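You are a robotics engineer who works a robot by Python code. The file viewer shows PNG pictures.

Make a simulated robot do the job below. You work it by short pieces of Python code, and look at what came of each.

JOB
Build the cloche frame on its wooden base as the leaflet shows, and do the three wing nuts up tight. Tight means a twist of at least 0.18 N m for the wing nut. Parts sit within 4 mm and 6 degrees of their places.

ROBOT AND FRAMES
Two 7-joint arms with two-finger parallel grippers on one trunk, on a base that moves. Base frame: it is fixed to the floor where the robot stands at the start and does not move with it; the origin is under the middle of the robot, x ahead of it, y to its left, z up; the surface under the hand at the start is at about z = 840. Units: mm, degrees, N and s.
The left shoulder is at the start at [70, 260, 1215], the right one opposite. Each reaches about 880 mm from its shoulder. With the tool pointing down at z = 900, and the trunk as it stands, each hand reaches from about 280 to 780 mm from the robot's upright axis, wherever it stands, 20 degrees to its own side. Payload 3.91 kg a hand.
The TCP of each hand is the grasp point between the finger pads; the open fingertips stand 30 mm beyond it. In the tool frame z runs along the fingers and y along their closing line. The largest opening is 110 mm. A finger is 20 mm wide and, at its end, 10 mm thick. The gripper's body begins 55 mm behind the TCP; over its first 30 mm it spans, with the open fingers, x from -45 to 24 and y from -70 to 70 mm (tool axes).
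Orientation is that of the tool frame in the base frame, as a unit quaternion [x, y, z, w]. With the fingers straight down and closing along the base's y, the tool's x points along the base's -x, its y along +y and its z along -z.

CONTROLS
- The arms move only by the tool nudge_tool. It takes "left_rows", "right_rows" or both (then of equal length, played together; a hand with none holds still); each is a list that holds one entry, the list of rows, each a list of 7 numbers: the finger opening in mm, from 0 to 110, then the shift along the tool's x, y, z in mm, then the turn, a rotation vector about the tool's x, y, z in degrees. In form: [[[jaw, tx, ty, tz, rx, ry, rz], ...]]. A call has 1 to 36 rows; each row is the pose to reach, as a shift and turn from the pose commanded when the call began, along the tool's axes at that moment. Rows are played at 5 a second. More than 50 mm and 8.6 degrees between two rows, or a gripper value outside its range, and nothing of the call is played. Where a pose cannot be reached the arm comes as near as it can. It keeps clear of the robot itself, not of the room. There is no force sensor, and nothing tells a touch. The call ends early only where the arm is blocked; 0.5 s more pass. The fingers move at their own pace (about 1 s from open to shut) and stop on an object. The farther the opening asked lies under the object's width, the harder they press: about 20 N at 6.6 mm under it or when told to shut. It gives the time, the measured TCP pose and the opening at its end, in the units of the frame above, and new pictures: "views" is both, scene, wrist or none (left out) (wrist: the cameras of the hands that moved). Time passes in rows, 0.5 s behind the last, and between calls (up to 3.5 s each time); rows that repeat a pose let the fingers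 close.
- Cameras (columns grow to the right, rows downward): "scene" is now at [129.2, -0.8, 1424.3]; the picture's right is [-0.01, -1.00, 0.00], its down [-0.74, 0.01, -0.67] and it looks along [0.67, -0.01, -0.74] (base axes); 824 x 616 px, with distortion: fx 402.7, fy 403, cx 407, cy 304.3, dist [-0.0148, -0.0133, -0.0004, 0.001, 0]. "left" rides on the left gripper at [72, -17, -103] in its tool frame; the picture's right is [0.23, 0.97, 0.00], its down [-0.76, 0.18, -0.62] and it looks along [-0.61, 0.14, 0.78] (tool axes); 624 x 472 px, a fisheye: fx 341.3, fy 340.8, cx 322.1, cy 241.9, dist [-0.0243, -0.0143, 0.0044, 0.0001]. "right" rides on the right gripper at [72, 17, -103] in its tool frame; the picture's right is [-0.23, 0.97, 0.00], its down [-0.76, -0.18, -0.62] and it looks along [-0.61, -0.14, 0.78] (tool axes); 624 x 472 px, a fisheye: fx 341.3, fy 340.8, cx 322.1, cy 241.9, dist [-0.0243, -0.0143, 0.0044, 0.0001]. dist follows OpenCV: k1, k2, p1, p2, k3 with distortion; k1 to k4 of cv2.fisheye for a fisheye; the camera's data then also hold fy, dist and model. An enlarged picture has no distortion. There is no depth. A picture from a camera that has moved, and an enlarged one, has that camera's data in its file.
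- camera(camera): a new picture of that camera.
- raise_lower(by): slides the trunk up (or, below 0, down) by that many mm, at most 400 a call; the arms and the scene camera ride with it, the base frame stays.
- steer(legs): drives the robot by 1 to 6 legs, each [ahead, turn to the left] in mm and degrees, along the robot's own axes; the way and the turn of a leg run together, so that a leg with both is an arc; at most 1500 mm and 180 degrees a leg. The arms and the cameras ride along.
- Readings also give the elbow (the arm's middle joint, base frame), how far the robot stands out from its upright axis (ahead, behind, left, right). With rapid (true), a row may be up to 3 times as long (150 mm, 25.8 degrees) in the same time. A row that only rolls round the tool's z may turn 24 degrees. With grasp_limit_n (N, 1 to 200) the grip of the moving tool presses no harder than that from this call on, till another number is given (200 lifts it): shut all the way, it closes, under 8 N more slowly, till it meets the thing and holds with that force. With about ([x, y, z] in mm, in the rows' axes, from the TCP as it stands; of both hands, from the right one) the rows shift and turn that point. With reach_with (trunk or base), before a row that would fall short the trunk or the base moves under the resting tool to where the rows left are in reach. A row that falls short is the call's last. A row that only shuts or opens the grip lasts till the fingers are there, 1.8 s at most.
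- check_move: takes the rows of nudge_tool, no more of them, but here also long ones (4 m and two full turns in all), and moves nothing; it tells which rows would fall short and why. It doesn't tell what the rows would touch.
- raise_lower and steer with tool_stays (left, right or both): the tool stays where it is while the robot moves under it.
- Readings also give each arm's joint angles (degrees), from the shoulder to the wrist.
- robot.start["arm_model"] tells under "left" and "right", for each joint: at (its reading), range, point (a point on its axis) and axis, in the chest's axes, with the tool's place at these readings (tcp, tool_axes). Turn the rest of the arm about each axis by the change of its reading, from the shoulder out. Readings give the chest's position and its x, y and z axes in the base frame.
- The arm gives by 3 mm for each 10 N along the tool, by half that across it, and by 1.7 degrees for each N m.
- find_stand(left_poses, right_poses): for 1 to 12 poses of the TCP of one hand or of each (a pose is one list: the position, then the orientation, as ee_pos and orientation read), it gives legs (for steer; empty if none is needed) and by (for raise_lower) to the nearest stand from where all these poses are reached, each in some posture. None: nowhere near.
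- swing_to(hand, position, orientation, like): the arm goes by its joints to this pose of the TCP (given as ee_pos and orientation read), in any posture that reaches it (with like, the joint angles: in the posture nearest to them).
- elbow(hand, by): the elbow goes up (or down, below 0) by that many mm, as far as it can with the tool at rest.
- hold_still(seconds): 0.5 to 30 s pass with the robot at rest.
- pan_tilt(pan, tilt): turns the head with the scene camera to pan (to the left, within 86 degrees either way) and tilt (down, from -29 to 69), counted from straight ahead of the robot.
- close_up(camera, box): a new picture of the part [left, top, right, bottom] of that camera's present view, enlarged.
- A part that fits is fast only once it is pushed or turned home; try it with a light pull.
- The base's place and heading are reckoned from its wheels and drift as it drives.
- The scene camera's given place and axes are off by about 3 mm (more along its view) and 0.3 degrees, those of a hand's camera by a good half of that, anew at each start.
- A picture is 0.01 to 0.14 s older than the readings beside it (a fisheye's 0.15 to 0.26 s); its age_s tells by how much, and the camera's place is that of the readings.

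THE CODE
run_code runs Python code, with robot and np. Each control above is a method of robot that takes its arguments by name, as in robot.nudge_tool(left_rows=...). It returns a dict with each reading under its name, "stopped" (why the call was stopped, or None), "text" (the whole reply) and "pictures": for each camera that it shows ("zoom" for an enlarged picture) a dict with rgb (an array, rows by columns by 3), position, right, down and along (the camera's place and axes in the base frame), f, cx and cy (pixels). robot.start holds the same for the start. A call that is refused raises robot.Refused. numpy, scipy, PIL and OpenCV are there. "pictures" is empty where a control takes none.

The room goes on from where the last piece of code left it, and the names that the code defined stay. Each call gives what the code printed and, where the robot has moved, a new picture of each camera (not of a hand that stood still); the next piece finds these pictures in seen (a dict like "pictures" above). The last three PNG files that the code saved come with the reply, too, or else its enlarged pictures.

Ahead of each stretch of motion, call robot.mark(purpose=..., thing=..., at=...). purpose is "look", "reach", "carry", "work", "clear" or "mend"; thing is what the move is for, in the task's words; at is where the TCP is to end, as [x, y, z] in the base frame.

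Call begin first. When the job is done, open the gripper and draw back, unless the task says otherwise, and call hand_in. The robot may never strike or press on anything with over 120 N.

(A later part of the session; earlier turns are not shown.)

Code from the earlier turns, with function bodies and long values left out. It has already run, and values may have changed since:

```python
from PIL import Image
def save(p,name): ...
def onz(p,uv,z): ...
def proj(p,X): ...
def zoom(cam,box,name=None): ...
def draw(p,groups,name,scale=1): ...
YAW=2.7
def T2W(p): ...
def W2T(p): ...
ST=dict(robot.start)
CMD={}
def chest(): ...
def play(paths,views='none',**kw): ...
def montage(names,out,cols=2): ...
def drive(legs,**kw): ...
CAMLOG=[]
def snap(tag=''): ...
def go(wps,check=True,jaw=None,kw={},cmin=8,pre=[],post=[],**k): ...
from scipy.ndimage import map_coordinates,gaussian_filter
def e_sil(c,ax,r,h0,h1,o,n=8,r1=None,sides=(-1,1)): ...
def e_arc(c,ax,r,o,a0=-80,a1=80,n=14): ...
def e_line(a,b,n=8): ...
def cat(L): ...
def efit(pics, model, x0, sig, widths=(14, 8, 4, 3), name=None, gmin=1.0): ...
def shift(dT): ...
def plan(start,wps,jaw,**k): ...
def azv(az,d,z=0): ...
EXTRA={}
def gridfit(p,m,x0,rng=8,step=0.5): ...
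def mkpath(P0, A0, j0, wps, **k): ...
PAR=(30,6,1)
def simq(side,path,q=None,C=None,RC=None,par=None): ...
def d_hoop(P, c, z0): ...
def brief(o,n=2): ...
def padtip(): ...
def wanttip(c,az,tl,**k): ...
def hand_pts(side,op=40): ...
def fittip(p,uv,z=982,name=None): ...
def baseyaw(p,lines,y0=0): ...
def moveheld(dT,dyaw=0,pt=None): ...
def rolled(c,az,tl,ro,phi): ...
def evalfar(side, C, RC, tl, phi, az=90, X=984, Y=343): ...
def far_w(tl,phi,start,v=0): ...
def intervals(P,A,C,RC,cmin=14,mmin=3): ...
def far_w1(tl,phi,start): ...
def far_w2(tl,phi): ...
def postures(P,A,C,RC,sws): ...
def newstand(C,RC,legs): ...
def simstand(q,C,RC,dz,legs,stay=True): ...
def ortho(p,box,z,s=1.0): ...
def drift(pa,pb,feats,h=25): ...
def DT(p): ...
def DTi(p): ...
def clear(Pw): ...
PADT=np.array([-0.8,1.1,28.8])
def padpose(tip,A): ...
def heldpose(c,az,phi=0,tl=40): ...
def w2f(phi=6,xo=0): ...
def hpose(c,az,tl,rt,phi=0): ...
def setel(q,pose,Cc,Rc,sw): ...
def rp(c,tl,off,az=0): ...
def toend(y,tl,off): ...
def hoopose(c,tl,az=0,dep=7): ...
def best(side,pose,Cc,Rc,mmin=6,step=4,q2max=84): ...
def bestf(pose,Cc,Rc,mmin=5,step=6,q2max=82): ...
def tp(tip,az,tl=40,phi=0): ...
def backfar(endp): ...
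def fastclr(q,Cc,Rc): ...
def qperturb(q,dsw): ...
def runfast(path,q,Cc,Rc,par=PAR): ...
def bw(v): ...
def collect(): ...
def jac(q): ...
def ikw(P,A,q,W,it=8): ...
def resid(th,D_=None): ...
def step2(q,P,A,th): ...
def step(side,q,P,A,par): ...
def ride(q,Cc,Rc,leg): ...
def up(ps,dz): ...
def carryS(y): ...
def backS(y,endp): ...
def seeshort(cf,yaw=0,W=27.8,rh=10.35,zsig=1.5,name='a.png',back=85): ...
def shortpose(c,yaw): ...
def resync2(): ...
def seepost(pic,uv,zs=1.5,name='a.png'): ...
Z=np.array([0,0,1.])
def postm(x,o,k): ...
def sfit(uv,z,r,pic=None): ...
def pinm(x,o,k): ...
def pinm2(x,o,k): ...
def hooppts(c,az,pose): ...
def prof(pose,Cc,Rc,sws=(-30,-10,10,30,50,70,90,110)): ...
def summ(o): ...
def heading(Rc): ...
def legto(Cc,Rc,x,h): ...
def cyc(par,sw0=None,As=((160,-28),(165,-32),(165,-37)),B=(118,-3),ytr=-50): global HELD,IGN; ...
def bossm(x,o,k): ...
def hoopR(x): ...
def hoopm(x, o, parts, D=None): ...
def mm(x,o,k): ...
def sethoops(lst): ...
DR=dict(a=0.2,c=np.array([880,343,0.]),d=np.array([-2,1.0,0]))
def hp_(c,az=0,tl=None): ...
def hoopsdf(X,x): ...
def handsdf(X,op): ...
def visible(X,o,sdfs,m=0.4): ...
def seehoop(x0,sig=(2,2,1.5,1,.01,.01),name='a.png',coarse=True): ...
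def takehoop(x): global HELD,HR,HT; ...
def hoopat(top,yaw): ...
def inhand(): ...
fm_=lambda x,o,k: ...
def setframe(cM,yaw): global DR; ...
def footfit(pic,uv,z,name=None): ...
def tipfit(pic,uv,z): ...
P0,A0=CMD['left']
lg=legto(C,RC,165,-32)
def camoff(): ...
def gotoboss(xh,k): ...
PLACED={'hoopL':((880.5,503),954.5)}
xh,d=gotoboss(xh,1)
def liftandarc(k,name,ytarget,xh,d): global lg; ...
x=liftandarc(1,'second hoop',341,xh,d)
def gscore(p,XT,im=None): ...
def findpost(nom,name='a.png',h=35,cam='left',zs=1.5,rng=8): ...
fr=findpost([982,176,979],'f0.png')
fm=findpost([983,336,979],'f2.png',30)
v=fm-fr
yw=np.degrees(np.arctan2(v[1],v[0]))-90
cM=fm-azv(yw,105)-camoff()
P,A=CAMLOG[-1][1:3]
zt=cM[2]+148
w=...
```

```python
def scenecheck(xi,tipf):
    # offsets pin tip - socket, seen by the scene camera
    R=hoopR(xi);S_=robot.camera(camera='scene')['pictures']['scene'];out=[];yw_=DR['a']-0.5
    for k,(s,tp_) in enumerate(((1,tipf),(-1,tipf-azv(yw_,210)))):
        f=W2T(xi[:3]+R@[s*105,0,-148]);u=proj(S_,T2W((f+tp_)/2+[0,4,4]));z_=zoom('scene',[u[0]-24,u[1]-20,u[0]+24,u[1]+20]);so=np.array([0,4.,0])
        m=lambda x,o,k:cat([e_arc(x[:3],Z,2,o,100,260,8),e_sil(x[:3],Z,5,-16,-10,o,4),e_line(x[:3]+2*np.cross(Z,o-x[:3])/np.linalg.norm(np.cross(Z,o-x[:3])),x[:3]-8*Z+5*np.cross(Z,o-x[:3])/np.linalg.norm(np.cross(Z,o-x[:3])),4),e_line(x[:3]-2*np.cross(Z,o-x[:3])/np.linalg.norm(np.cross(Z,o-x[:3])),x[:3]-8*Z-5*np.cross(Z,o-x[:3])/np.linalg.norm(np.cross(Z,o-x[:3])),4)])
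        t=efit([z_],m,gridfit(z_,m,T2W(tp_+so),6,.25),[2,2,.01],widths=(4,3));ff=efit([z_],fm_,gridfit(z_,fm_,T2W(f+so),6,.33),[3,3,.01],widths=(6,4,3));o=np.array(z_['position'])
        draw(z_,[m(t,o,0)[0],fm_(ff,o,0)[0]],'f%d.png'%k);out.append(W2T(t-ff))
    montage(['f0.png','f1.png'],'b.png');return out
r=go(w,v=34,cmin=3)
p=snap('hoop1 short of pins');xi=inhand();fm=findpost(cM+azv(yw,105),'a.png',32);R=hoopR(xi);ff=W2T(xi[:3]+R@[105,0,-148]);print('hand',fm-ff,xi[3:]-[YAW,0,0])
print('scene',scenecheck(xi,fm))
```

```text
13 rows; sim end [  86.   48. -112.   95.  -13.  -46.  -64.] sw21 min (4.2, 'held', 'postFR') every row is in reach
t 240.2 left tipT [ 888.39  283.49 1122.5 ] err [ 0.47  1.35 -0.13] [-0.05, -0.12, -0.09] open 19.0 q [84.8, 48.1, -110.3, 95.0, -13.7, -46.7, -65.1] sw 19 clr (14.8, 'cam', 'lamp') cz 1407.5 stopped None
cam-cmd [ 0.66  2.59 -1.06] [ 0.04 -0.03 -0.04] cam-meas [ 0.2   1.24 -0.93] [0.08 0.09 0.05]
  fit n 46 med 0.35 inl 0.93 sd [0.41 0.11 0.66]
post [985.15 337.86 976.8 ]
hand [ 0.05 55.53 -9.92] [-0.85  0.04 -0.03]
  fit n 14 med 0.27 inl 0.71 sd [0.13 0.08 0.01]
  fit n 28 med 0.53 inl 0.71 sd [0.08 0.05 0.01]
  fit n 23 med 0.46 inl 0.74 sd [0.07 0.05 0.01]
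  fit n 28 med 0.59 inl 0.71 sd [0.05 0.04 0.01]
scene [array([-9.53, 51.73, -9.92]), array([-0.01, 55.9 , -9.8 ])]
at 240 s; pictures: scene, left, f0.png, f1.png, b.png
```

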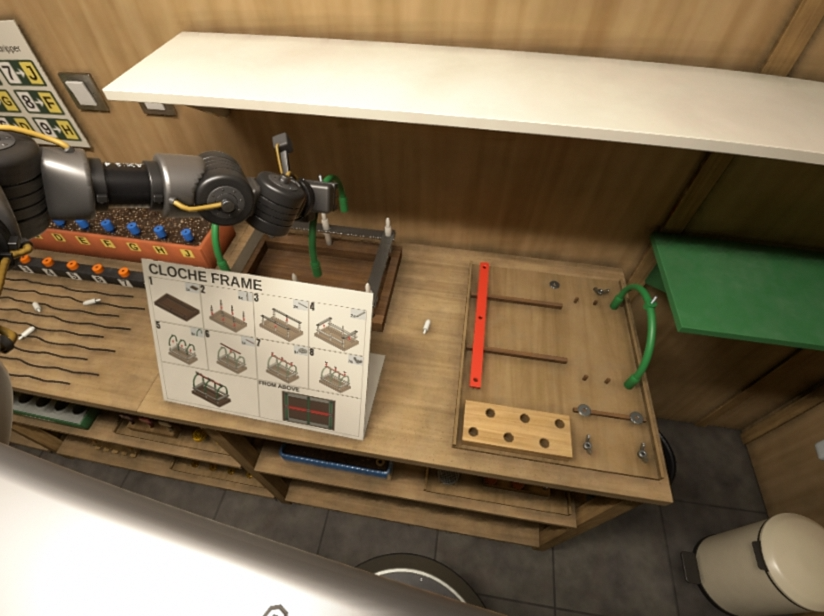

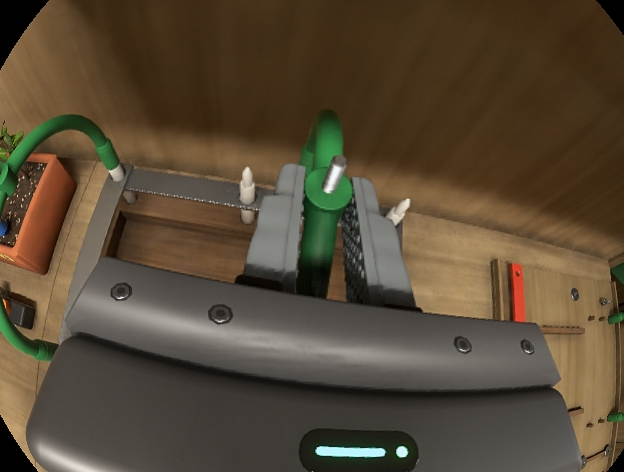

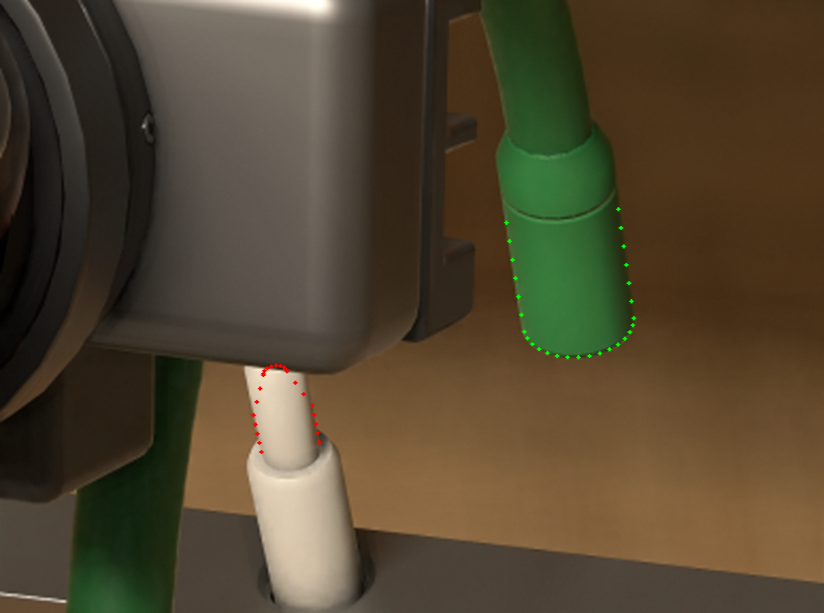

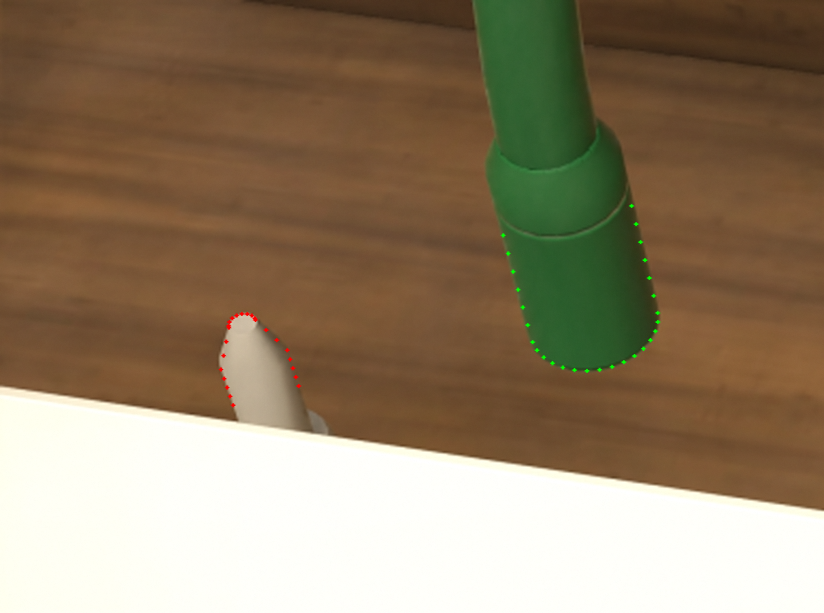

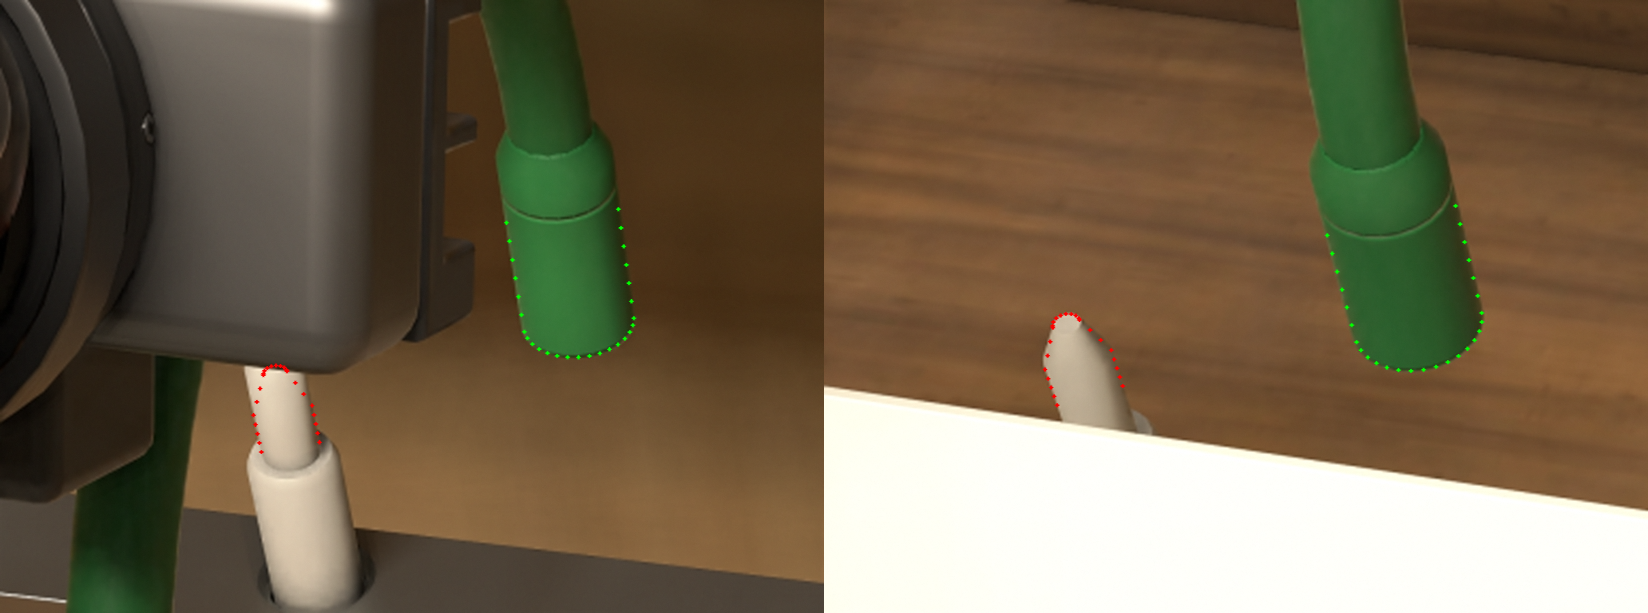

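```python
HELD=None
r=go([(*shift([0,55.7,-2]),0),(*shift([0,55.7,-18]),0,.35)],v=16,blend=3,cmin=6)
p=snap('hoop1 entered');xi=inhand();x=seehoop(xi,sig=(1,1,1,1,.5,.3),coarse=False,name='c.png');print(xi[3:]-[YAW,0,0])
zf=zoom('scene',[300,190,348,230],'f0.png');zn=zoom('scene',[270,250,318,290],'f1.png');montage(['f0.png','f1.png'],'a.png')
```

```text
9 rows; sim end [  83.   53. -113.   92.   -6.  -40.  -71.] sw21 min (14.3, 'cam', 'lamp') every row is in reach
t 242.3 left tipT [ 887.89  340.16 1105.18] err [0.03 2.23 0.67] [-0.01, 0.14, 0.07] open 19.0 q [82.7, 53.1, -112.0, 92.0, -6.4, -40.2, -71.2] sw 20 clr (33.0, 'cam', 'lamp') cz 1407.5 stopped None
cam-cmd [-0.01  1.1   0.09] [ 0.04  0.02 -0.11] cam-meas [-0.04 -1.13 -0.58] [ 0.04 -0.12 -0.18]
  fit n 66 med 0.38 inl 0.76 sd [0.08 0.02 0.11 0.05 0.06 0.04]
  fit n 66 med 0.35 inl 0.83 sd [0.08 0.02 0.12 0.05 0.05 0.04]
boss top [ 879.37  337.97 1117.76] yaw -0.98 roll 0.08 pitch -0.38 feet [985.34 336.38 970.46] [775.37 339.96 969.06]
[-0.92  0.04  0.02]
at 242 s; pictures: scene, left, f0.png, f1.png, a.png
```

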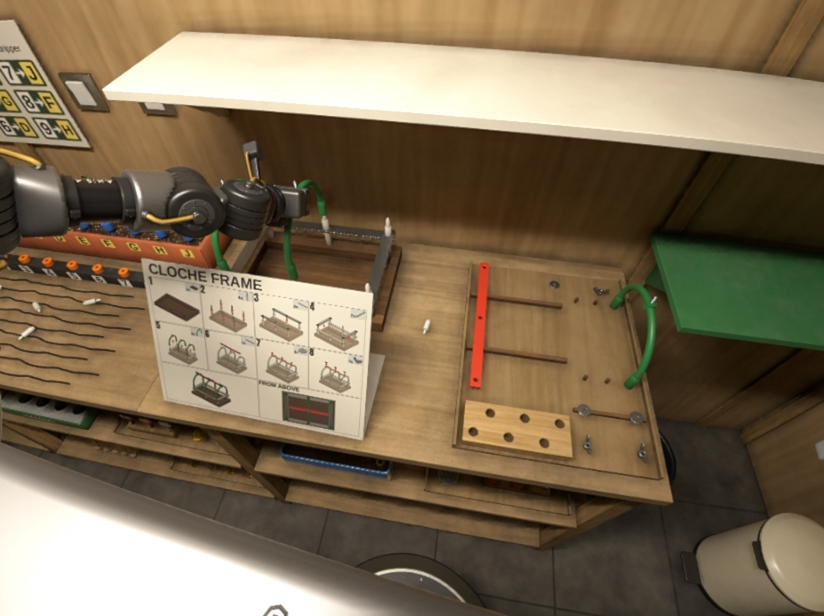

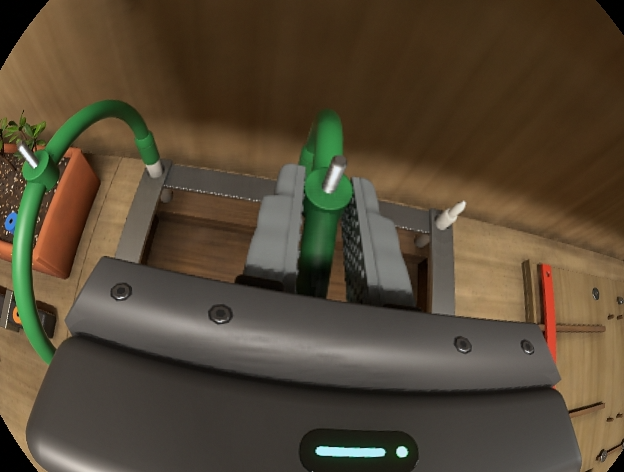

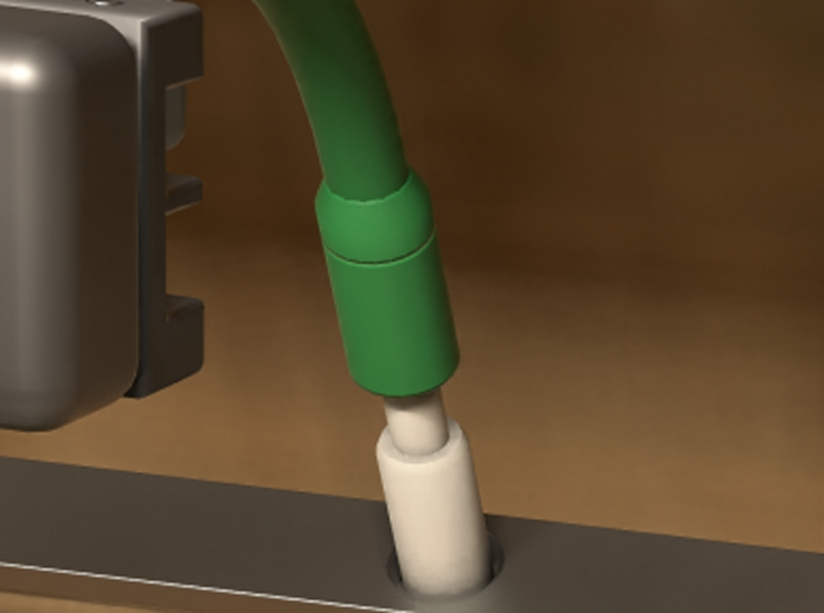

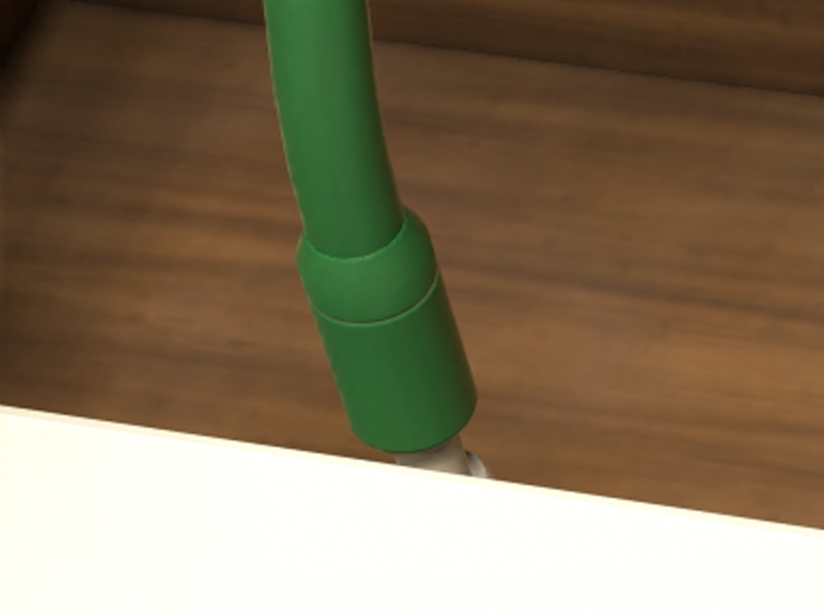

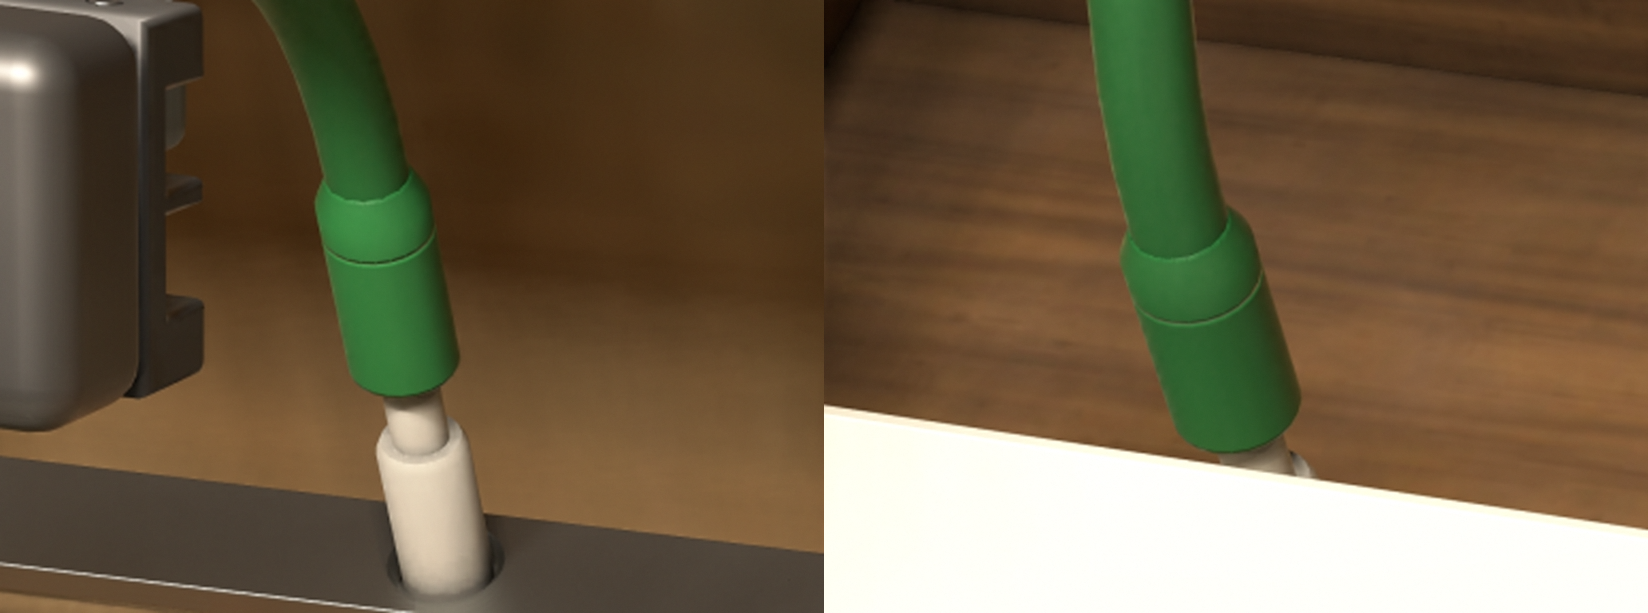

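```python
xl=seehoop([*T2W([881.5,498,1100]),YAW-.8,0,0],sig=(2,2,1.5,1,1,.3),name='c.png');print('L relative to held M',W2T(xl[:3]-x[:3]))
robot.mark(purpose='work',thing='second hoop',at=shift([0,0,-18])[0].round().tolist())
r=go([(*shift([0,0,-17]),0),(*shift([0,0,-25.5]),0,.5)],v=8,blend=2,cmin=6)
p=snap('hoop1 pressed');print(W2T(inhand()[:3]));zf=zoom('scene',[310,200,340,225],'f0.png')
r=go([(*shift([0,0,11.5]),0)],v=6,cmin=6)
p=snap('hoop1 pulled');print(W2T(inhand()[:3]));zf=zoom('scene',[310,200,340,225],'f1.png');montage(['f0.png','f1.png'],'a.png')
```

```text
Traceback (most recent call last):
  File "code191", line 1, in <module>
    xl=seehoop([*T2W([881.5,498,1100]),YAW-.8,0,0],sig=(2,2,1.5,1,1,.3),name='c.png');print('L relative to held M',W2T(xl[:3]-x[:3]))
  File "code173", line 14, in seehoop
    za=zoom('left',[u[0]-48,u[1]-48,u[0]+48,u[1]+48]);zb=zoom('left',[m_[0]-h_,m_[1]-h_,m_[0]+h_,m_[1]+h_]);prt=[('boss',),('far','ffoot')];x=np.array(x0,float);o=np.array(p['position'])
  File "code4", line 37, in zoom
    p=robot.close_up(camera=cam,box=[int(v) for v in box])['pictures']['zoom']
      ~~~~~~~~~~~~~~^^^^^^^^^^^^^^^^^^^^^^^^^^^^^^^^^^^^^^
Refused: -19 is not a number from 0 to 624
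at 242 s; pictures: none, as the robot has not moved
```

```python
def zoom(cam,box,name=None):
    W_,H_=(824,616) if cam=='scene' else (624,472);b=[int(np.clip(v,0,m)) for v,m in zip(box,(W_,H_,W_,H_))]
    p=robot.close_up(camera=cam,box=b)['pictures']['zoom']
    if name: save(p,name)
    return p
xl=seehoop([*T2W([881.5,498,1100]),YAW-.8,0,0],sig=(2,2,1.5,1,1,.3),name='c.png');print('L relative to held M',W2T(xl[:3]-x[:3]))
robot.mark(purpose='work',thing='second hoop',at=shift([0,0,-18])[0].round().tolist())
r=go([(*shift([0,0,-17]),0),(*shift([0,0,-25.5]),0,.5)],v=8,blend=2,cmin=6)
p=snap('hoop1 pressed');print(W2T(inhand()[:3]));zf=zoom('scene',[310,200,340,225],'g0.png')
r=go([(*shift([0,0,11.5]),0)],v=6,cmin=6)
p=snap('hoop1 pulled');print(W2T(inhand()[:3]));zf=zoom('scene',[310,200,340,225],'g1.png');montage(['g0.png','g1.png'],'a.png');save(np.array(Image.open('c.png')),'b.png')
```

```text
fit n 105 med 0.41 inl 0.79 sd [0.11 0.23 0.2  0.15 0.11 0.03]
  fit n 99 med 0.37 inl 0.87 sd [0.11 0.23 0.19 0.15 0.11 0.03]
boss top [ 880.35  494.88 1102.5 ] yaw -0.99 roll 0.65 pitch -0.18 feet [985.83 494.73 954.84] [775.87 498.35 954.18]
L relative to held M [  0.98 156.91 -15.26]
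7 rows; sim end [  80.   52. -113.   89.   -2.  -40.  -73.] sw22 min (34.0, 'w6', 'leaf') every row is in reach
t 243.7 left tipT [ 886.19  338.27 1087.23] err [-1.86  0.32  7.87] [-0.06, -0.63, 0.16] open 19.0 q [80.1, 52.1, -112.7, 89.9, -1.7, -39.9, -73.1] sw 21 clr (38.4, 'w6', 'leaf') cz 1407.0 stopped None
cam-cmd [-1.52  0.73  9.1 ] [-0.07 -0.77  0.07] cam-meas [0.34 0.41 1.22] [-0.02 -0.14 -0.09]
[ 877.86  337.66 1101.54]
4 rows; sim end [  81.   52. -112.   90.   -4.  -40.  -72.] sw21 min (35.7, 'w6', 'leaf') every row is in reach
t 244.8 left tipT [ 887.43  338.28 1090.93] err [-0.46  0.35  0.37] [-0.01, 0.04, 0.06] open 19.0 q [81.9, 52.3, -113.7, 90.9, -3.8, -40.0, -71.5] sw 22 clr (43.2, 'w6', 'leaf') cz 1406.6 stopped None
cam-cmd [-2.01  1.21  0.49] [ 0.    0.04 -0.03] cam-meas [-1.55  0.86  0.12] [ 0.01 -0.   -0.09]
[ 877.35  338.12 1104.18]
at 245 s; pictures: scene, left, g1.png, a.png, b.png
```

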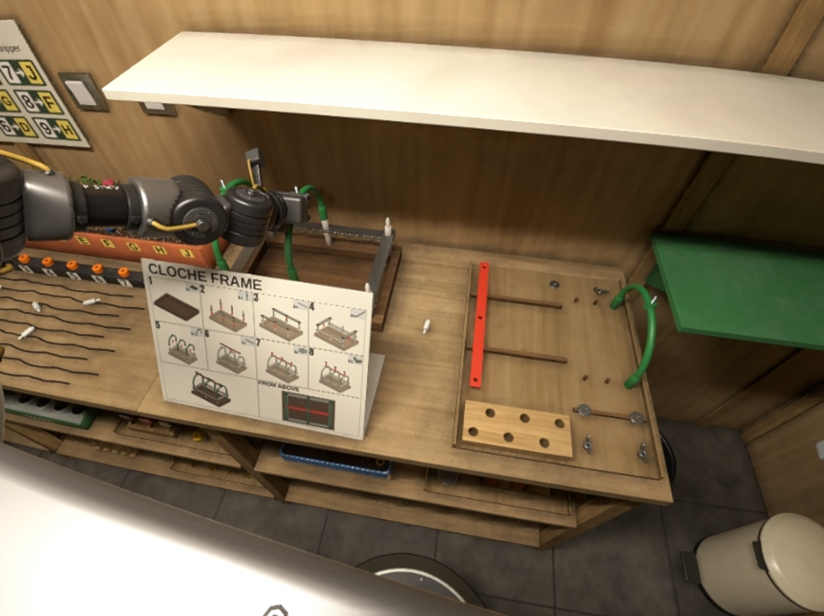

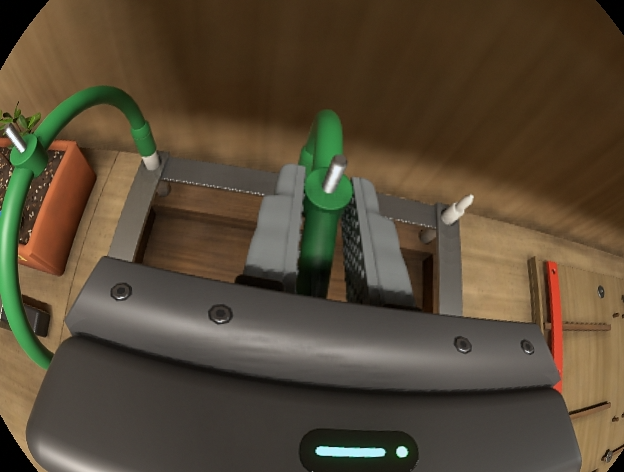

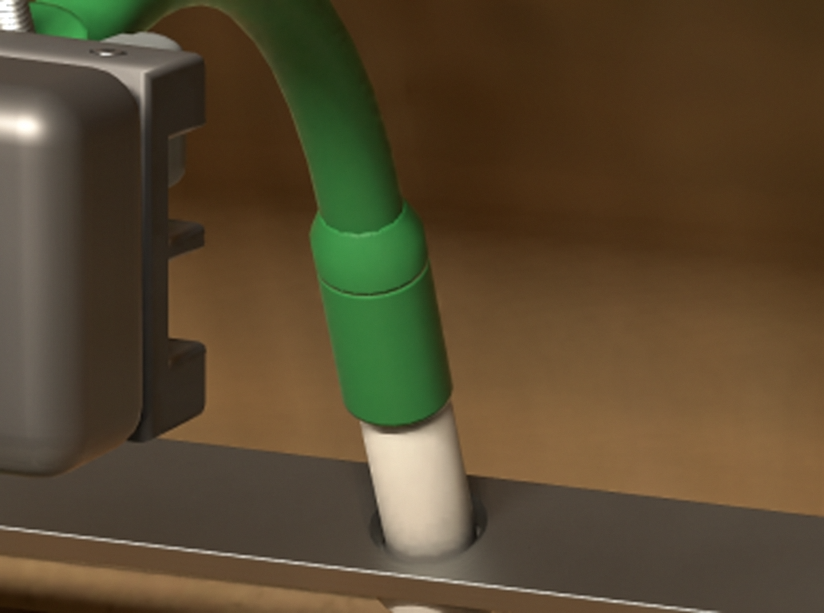

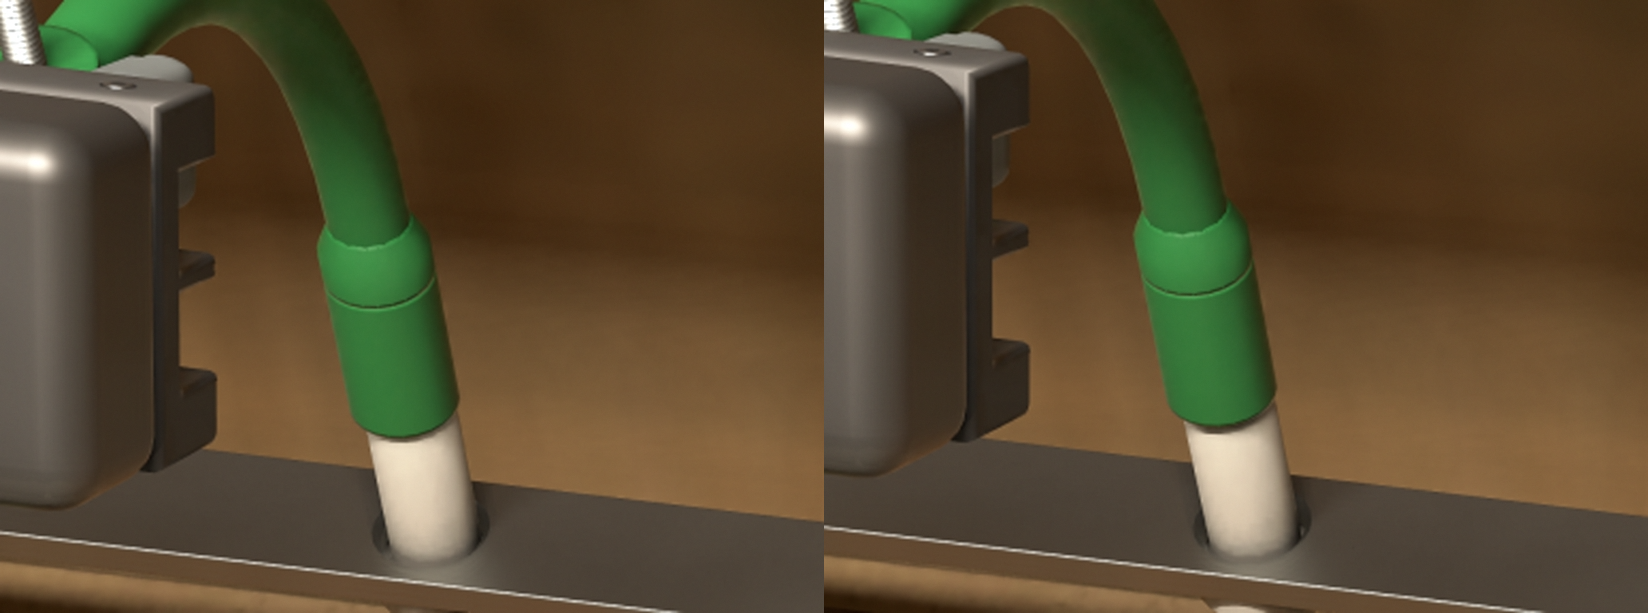

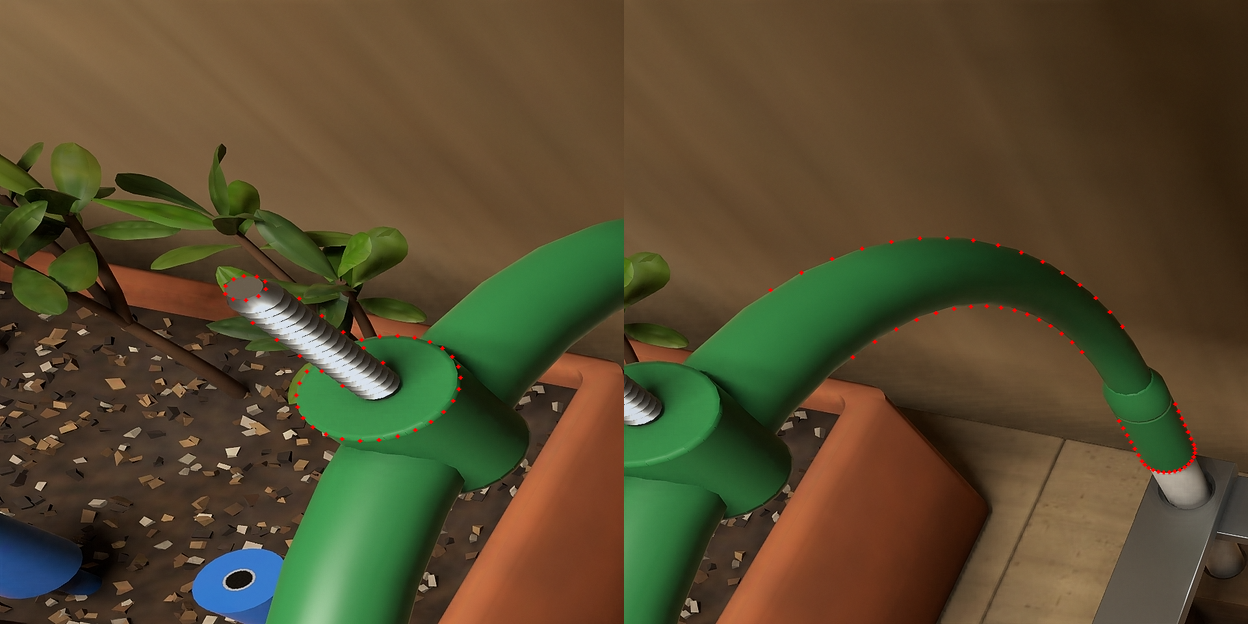

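```python
def releasehoop(k,key,cy,pre,nextA):
    global P0,A0
    P0,A0=shift(pre);PLACED[key]=((879+(cy-343)*0.009,cy),954.5);EXTRA[key]=lambda P:d_hoop(P,*PLACED[key]);t=W2T(inhand()[:3])
    w=[(P0+T2W([-12,0,18]),A0,32,.6),(*hp_([t[0]-23,t[1]-11,1133]),32)]+([(*hp_([858,100,1115],0),32)] if cy>200 else [])+[(*hp_([845,35,1060],8),32)]
    C,RC=chest();pth=mkpath(*CMD['left'],0,[(P0,A0,0)],v=5)+[(32,P0,A0)]+mkpath(P0,A0,32,w,v=38,blend=15)
    for par in(PAR,'th'):o=simq('left',pth[3:],par=par);brief(o,1)
    assert min(x[2][0] for x in o[2:])>3
    robot.mark(purpose='clear',thing=k,at=w[-1][0].round().tolist());play({'left':pth})
releasehoop('second hoop','hoopM',343,[0,0,-3.8],None)
C,RC=chest();lg=legto(C,RC,165,-37);Cb,Rb,ps,m=ride(np.array(ST['left_joint angles']),C,RC,lg);print(lg,m,W2T(ps[0]))
assert m[0]>25
zl=zoom('scene',[195,160,345,290],'a.png')
robot.mark(purpose='reach',thing='third hoop',at=hp_([805,-375,986])[0].round().tolist())
r=drive([[round(float(lg[0])),round(float(lg[1]),1)]]);resync2();p=snap('over hoop2')
```

```text
3fing/hoopM 3fing/hoopM 5fing/hoopM 13fing/hoopM 21cam/shelf 23cam/shelf 25cam/shelf 28cam/lamp 29cam/lamp 31cam/lamp 45cam/lamp 67cam/lamp 77w6/leaf 81w6/leaf
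    end [ 70.  12. -95.  77. -39. -74. -43.] sw5 maxerr 0.0 min margin 33 min (3.2, 'fing', 'hoopM')
    3fing/hoopM 3fing/hoopM 5fing/hoopM 13fing/hoopM 21cam/shelf 23cam/shelf 25cam/shelf 28cam/lamp 29cam/lamp 31cam/lamp 45cam/lamp 67cam/lamp 79w6/leaf 82w6/leaf
    end [ 72.  11. -96.  77. -41. -73. -40.] sw7 maxerr 0.0 min margin 33 min (3.2, 'fing', 'hoopM')
t 248.9 left tipT [ 853.25   38.97 1055.54] err [ 0.06  1.66 -0.68] [0.02, 0.04, 0.1] open 31.9 q [69.6, 12.4, -93.8, 77.9, -36.3, -74.4, -45.9] sw 4 clr (79.3, 'w6', 'leaf') cz 1408.3 stopped None
[np.float64(48.45519815704791), np.float64(-33.7724962429504)] (30.3, 'fing', 'hoop2') [ 767.52 -381.26 1070.56]
t 251.4 left tipT [ 786.32 -397.26 1055.59] err [ 2.92 -2.88 -0.58] [0.13, 0.09, -0.18] open 31.9 q [69.6, 12.3, -93.9, 77.8, -36.3, -74.3, -45.9] sw 4 clr (30.6, 'fing', 'hoop2') cz 1408.9 stopped None
t 251.4 right tipT [ 156.15 -640.45 1127.6 ] err [0.38 0.06 0.5 ] [-0.03, 0.01, -0.01] open 110.1 q [127.6, 69.3, -137.3, 116.9, -74.2, 6.0, 133.2] sw 30 clr (486.0, 'body', 'table') cz 1408.9 stopped None
None [162.5, -1.1, -37.4] [164.1, -3.6, 1408.9] [[0.7949, -0.6067, 0.0], [0.6067, 0.7949, 0.0006], [-0.0004, -0.0005, 1.0]]
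resync by [ 2.9  -2.27 -0.24]
cam-cmd [-0.02  0.61  0.35] [ 0.02 -0.04  0.  ] cam-meas [-0.04  1.22  0.69] [ 0.03 -0.08  0.  ]
at 251 s; pictures: scene, right, left, a.png
```

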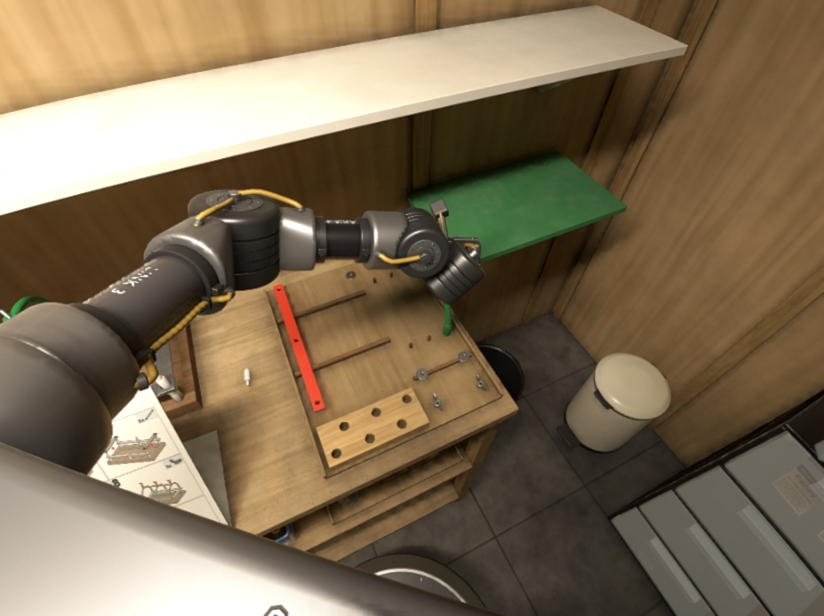

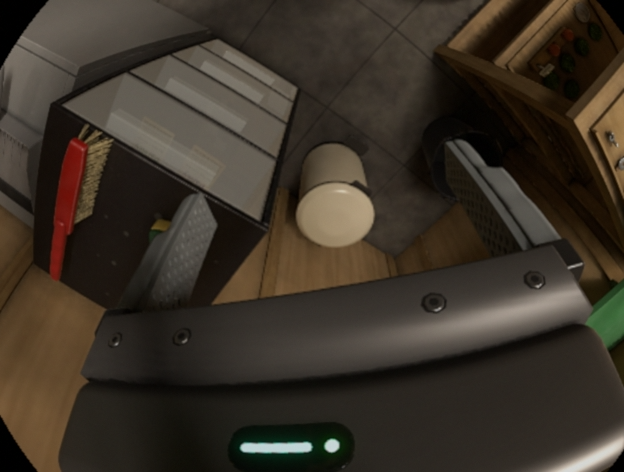

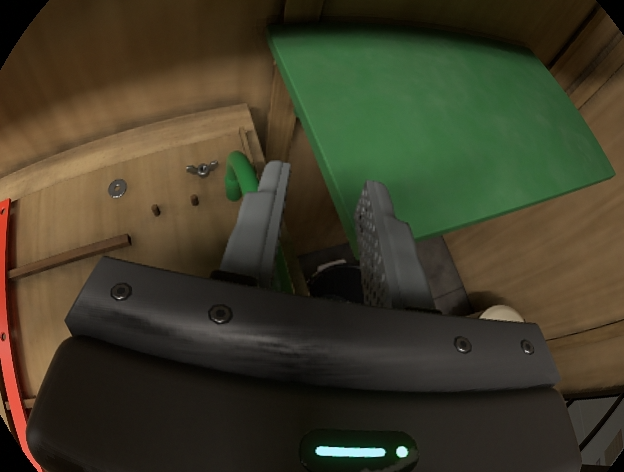

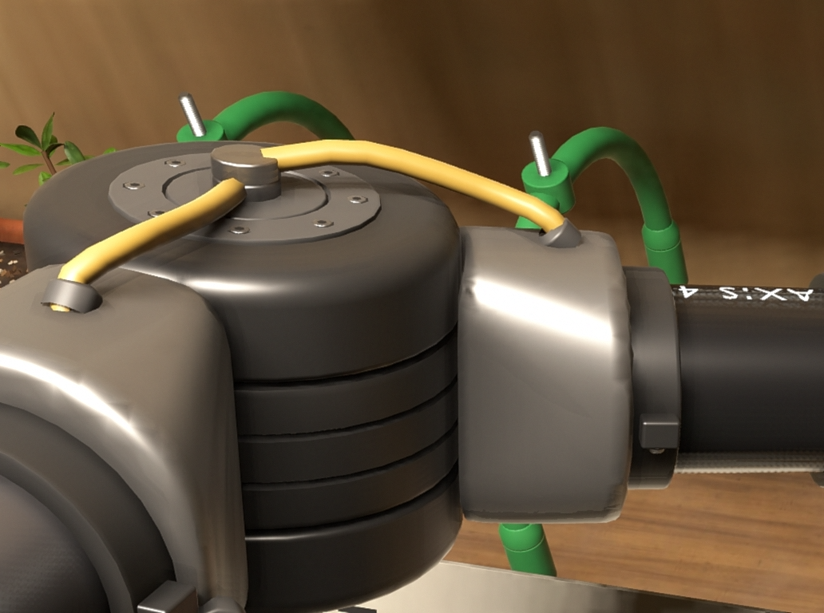

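```python
zq=zoom('left',[205,140,275,210],'b.png');NUTPIC=zoom('left',[178,145,228,195],'c.png');WPIC=zoom('left',[97,168,137,208])
x0=np.array([*T2W([805,-377,996]),YAW-.2,0,0]);o=np.array(zq['position']);pp=('far','ffoot')
ms=visible(hoopm(x0,o,pp)[0],o,[lambda Q:hoopsdf(Q,x0),lambda Q:handsdf(Q,32)]);m=lambda x,o,k:tuple(v[ms] for v in hoopm(x,o,pp))
x0=gridfit(zq,m,x0,9,.33);xh=efit([zq],m,x0,[2,2,1,.2,.01,.01],widths=(8,4,3),name='a.png');print(W2T(xh[:3]),xh[3]-YAW)
print('washer',W2T(onz(p,[117.5,188],851)),'nut',W2T(onz(p,[203,170],857)))
```

```text
fit n 45 med 0.22 inl 0.80 sd [0.23 0.09 0.39 0.05 0.01 0.01]
[ 801.08 -376.59  997.91] -0.21207366052593235
washer [ 953.23 -241.17  851.  ] nut [ 942.74 -348.01  857.  ]
at 251 s; pictures: b.png, c.png, a.png
```

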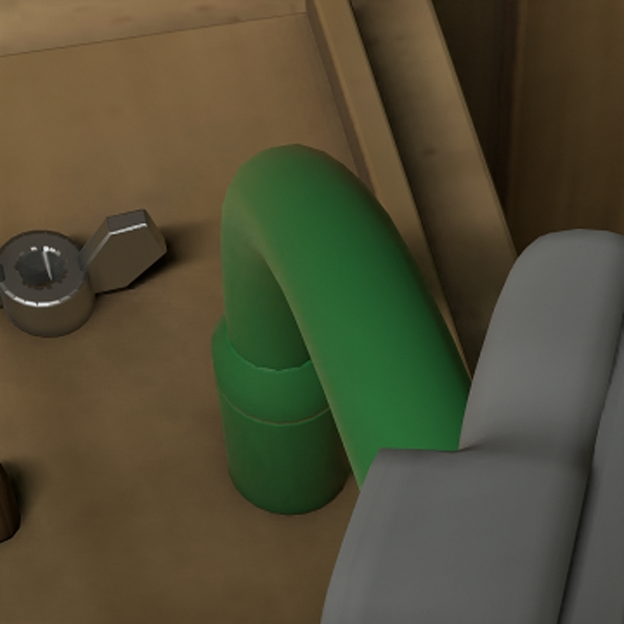

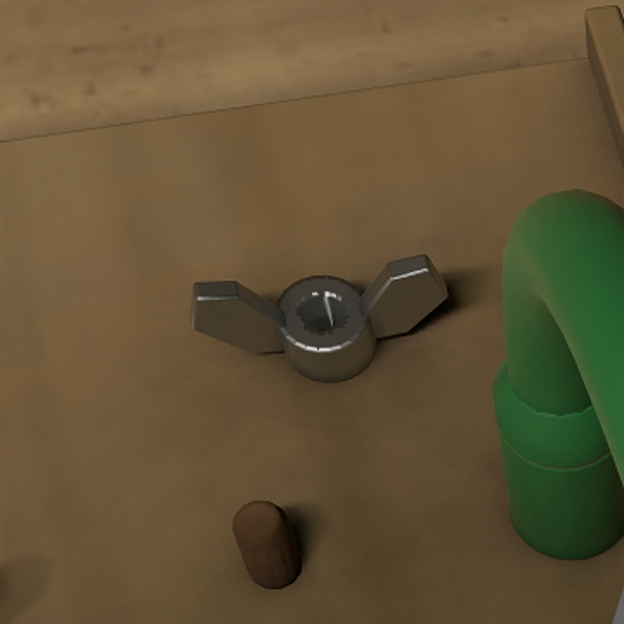

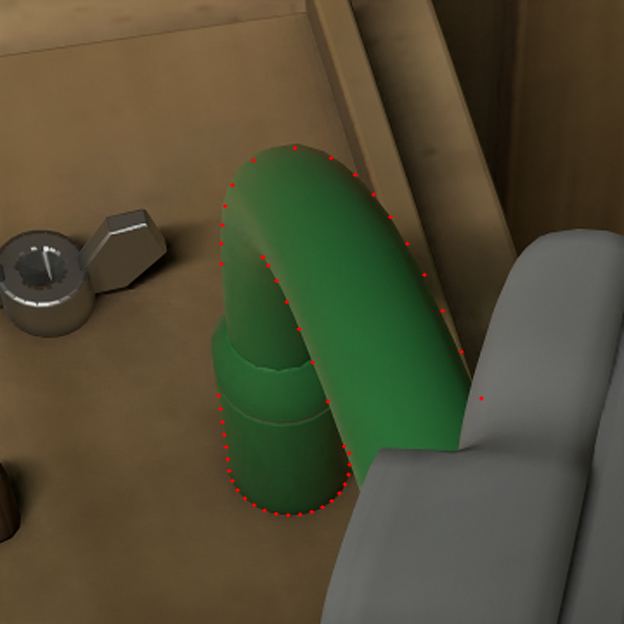

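```python
xh[:3]=T2W([802,-376.6,996.5]);HELD=None
xh,d=gotoboss(xh,2)
```

```text
28fing/hoop2 23fing/hoop2 16fing/hoop2 11fing/hoop2 12fing/hoop2 10fing/hoop2 4fing/hoop2 4fing/hoop2 4fing/hoop2 4fing/hoop2 4fing/hoop2
    end [ 61.  -2. -88.  45. -29. -80. -44.] sw-2 maxerr 0.0 min margin 21 min (4.2, 'fing', 'hoop2')
    28fing/hoop2 23fing/hoop2 16fing/hoop2 11fing/hoop2 12fing/hoop2 10fing/hoop2 4fing/hoop2 4fing/hoop2 4fing/hoop2 4fing/hoop2 4fing/hoop2
    end [ 61.  -2. -88.  45. -28. -81. -45.] sw-2 maxerr 0.0 min margin 21 min (4.2, 'fing', 'hoop2')
11 rows; sim end [ 61.  -2. -88.  45. -29. -80. -44.] sw-2 min (4.2, 'fing', 'hoop2') every row is in reach
t 253.8 left tipT [ 812.71 -375.54  981.42] err [ 2.27  0.68 -0.94] [-0.06, 0.07, -0.13] open 31.9 q [61.2, -2.5, -88.6, 44.3, -29.5, -79.8, -43.9] sw -1 clr (3.5, 'fing', 'hoop2') cz 1407.1 stopped None
cam-cmd [ 1.39  0.27 -0.47] [-0.12 -0.03 -0.03] cam-meas [-0.88 -0.41  0.47] [-0.05 -0.1   0.1 ]
  fit n 78 med 0.45 inl 0.76 sd [0.07 0.02 0.11 0.02 0.01 0.01]
  fit n 71 med 0.42 inl 0.85 sd [0.08 0.02 0.12 0.02 0.01 0.01]
boss top [ 802.86 -377.52  995.35] yaw -0.24 roll -0.01 pitch -0.00 feet [ 907.86 -377.97  847.35] [ 697.87 -377.1   847.34]
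boss centre - pad point [-0.55 -0.55 -0.35]
at 254 s; pictures: scene, left, f0.png, f1.png, a.png
```

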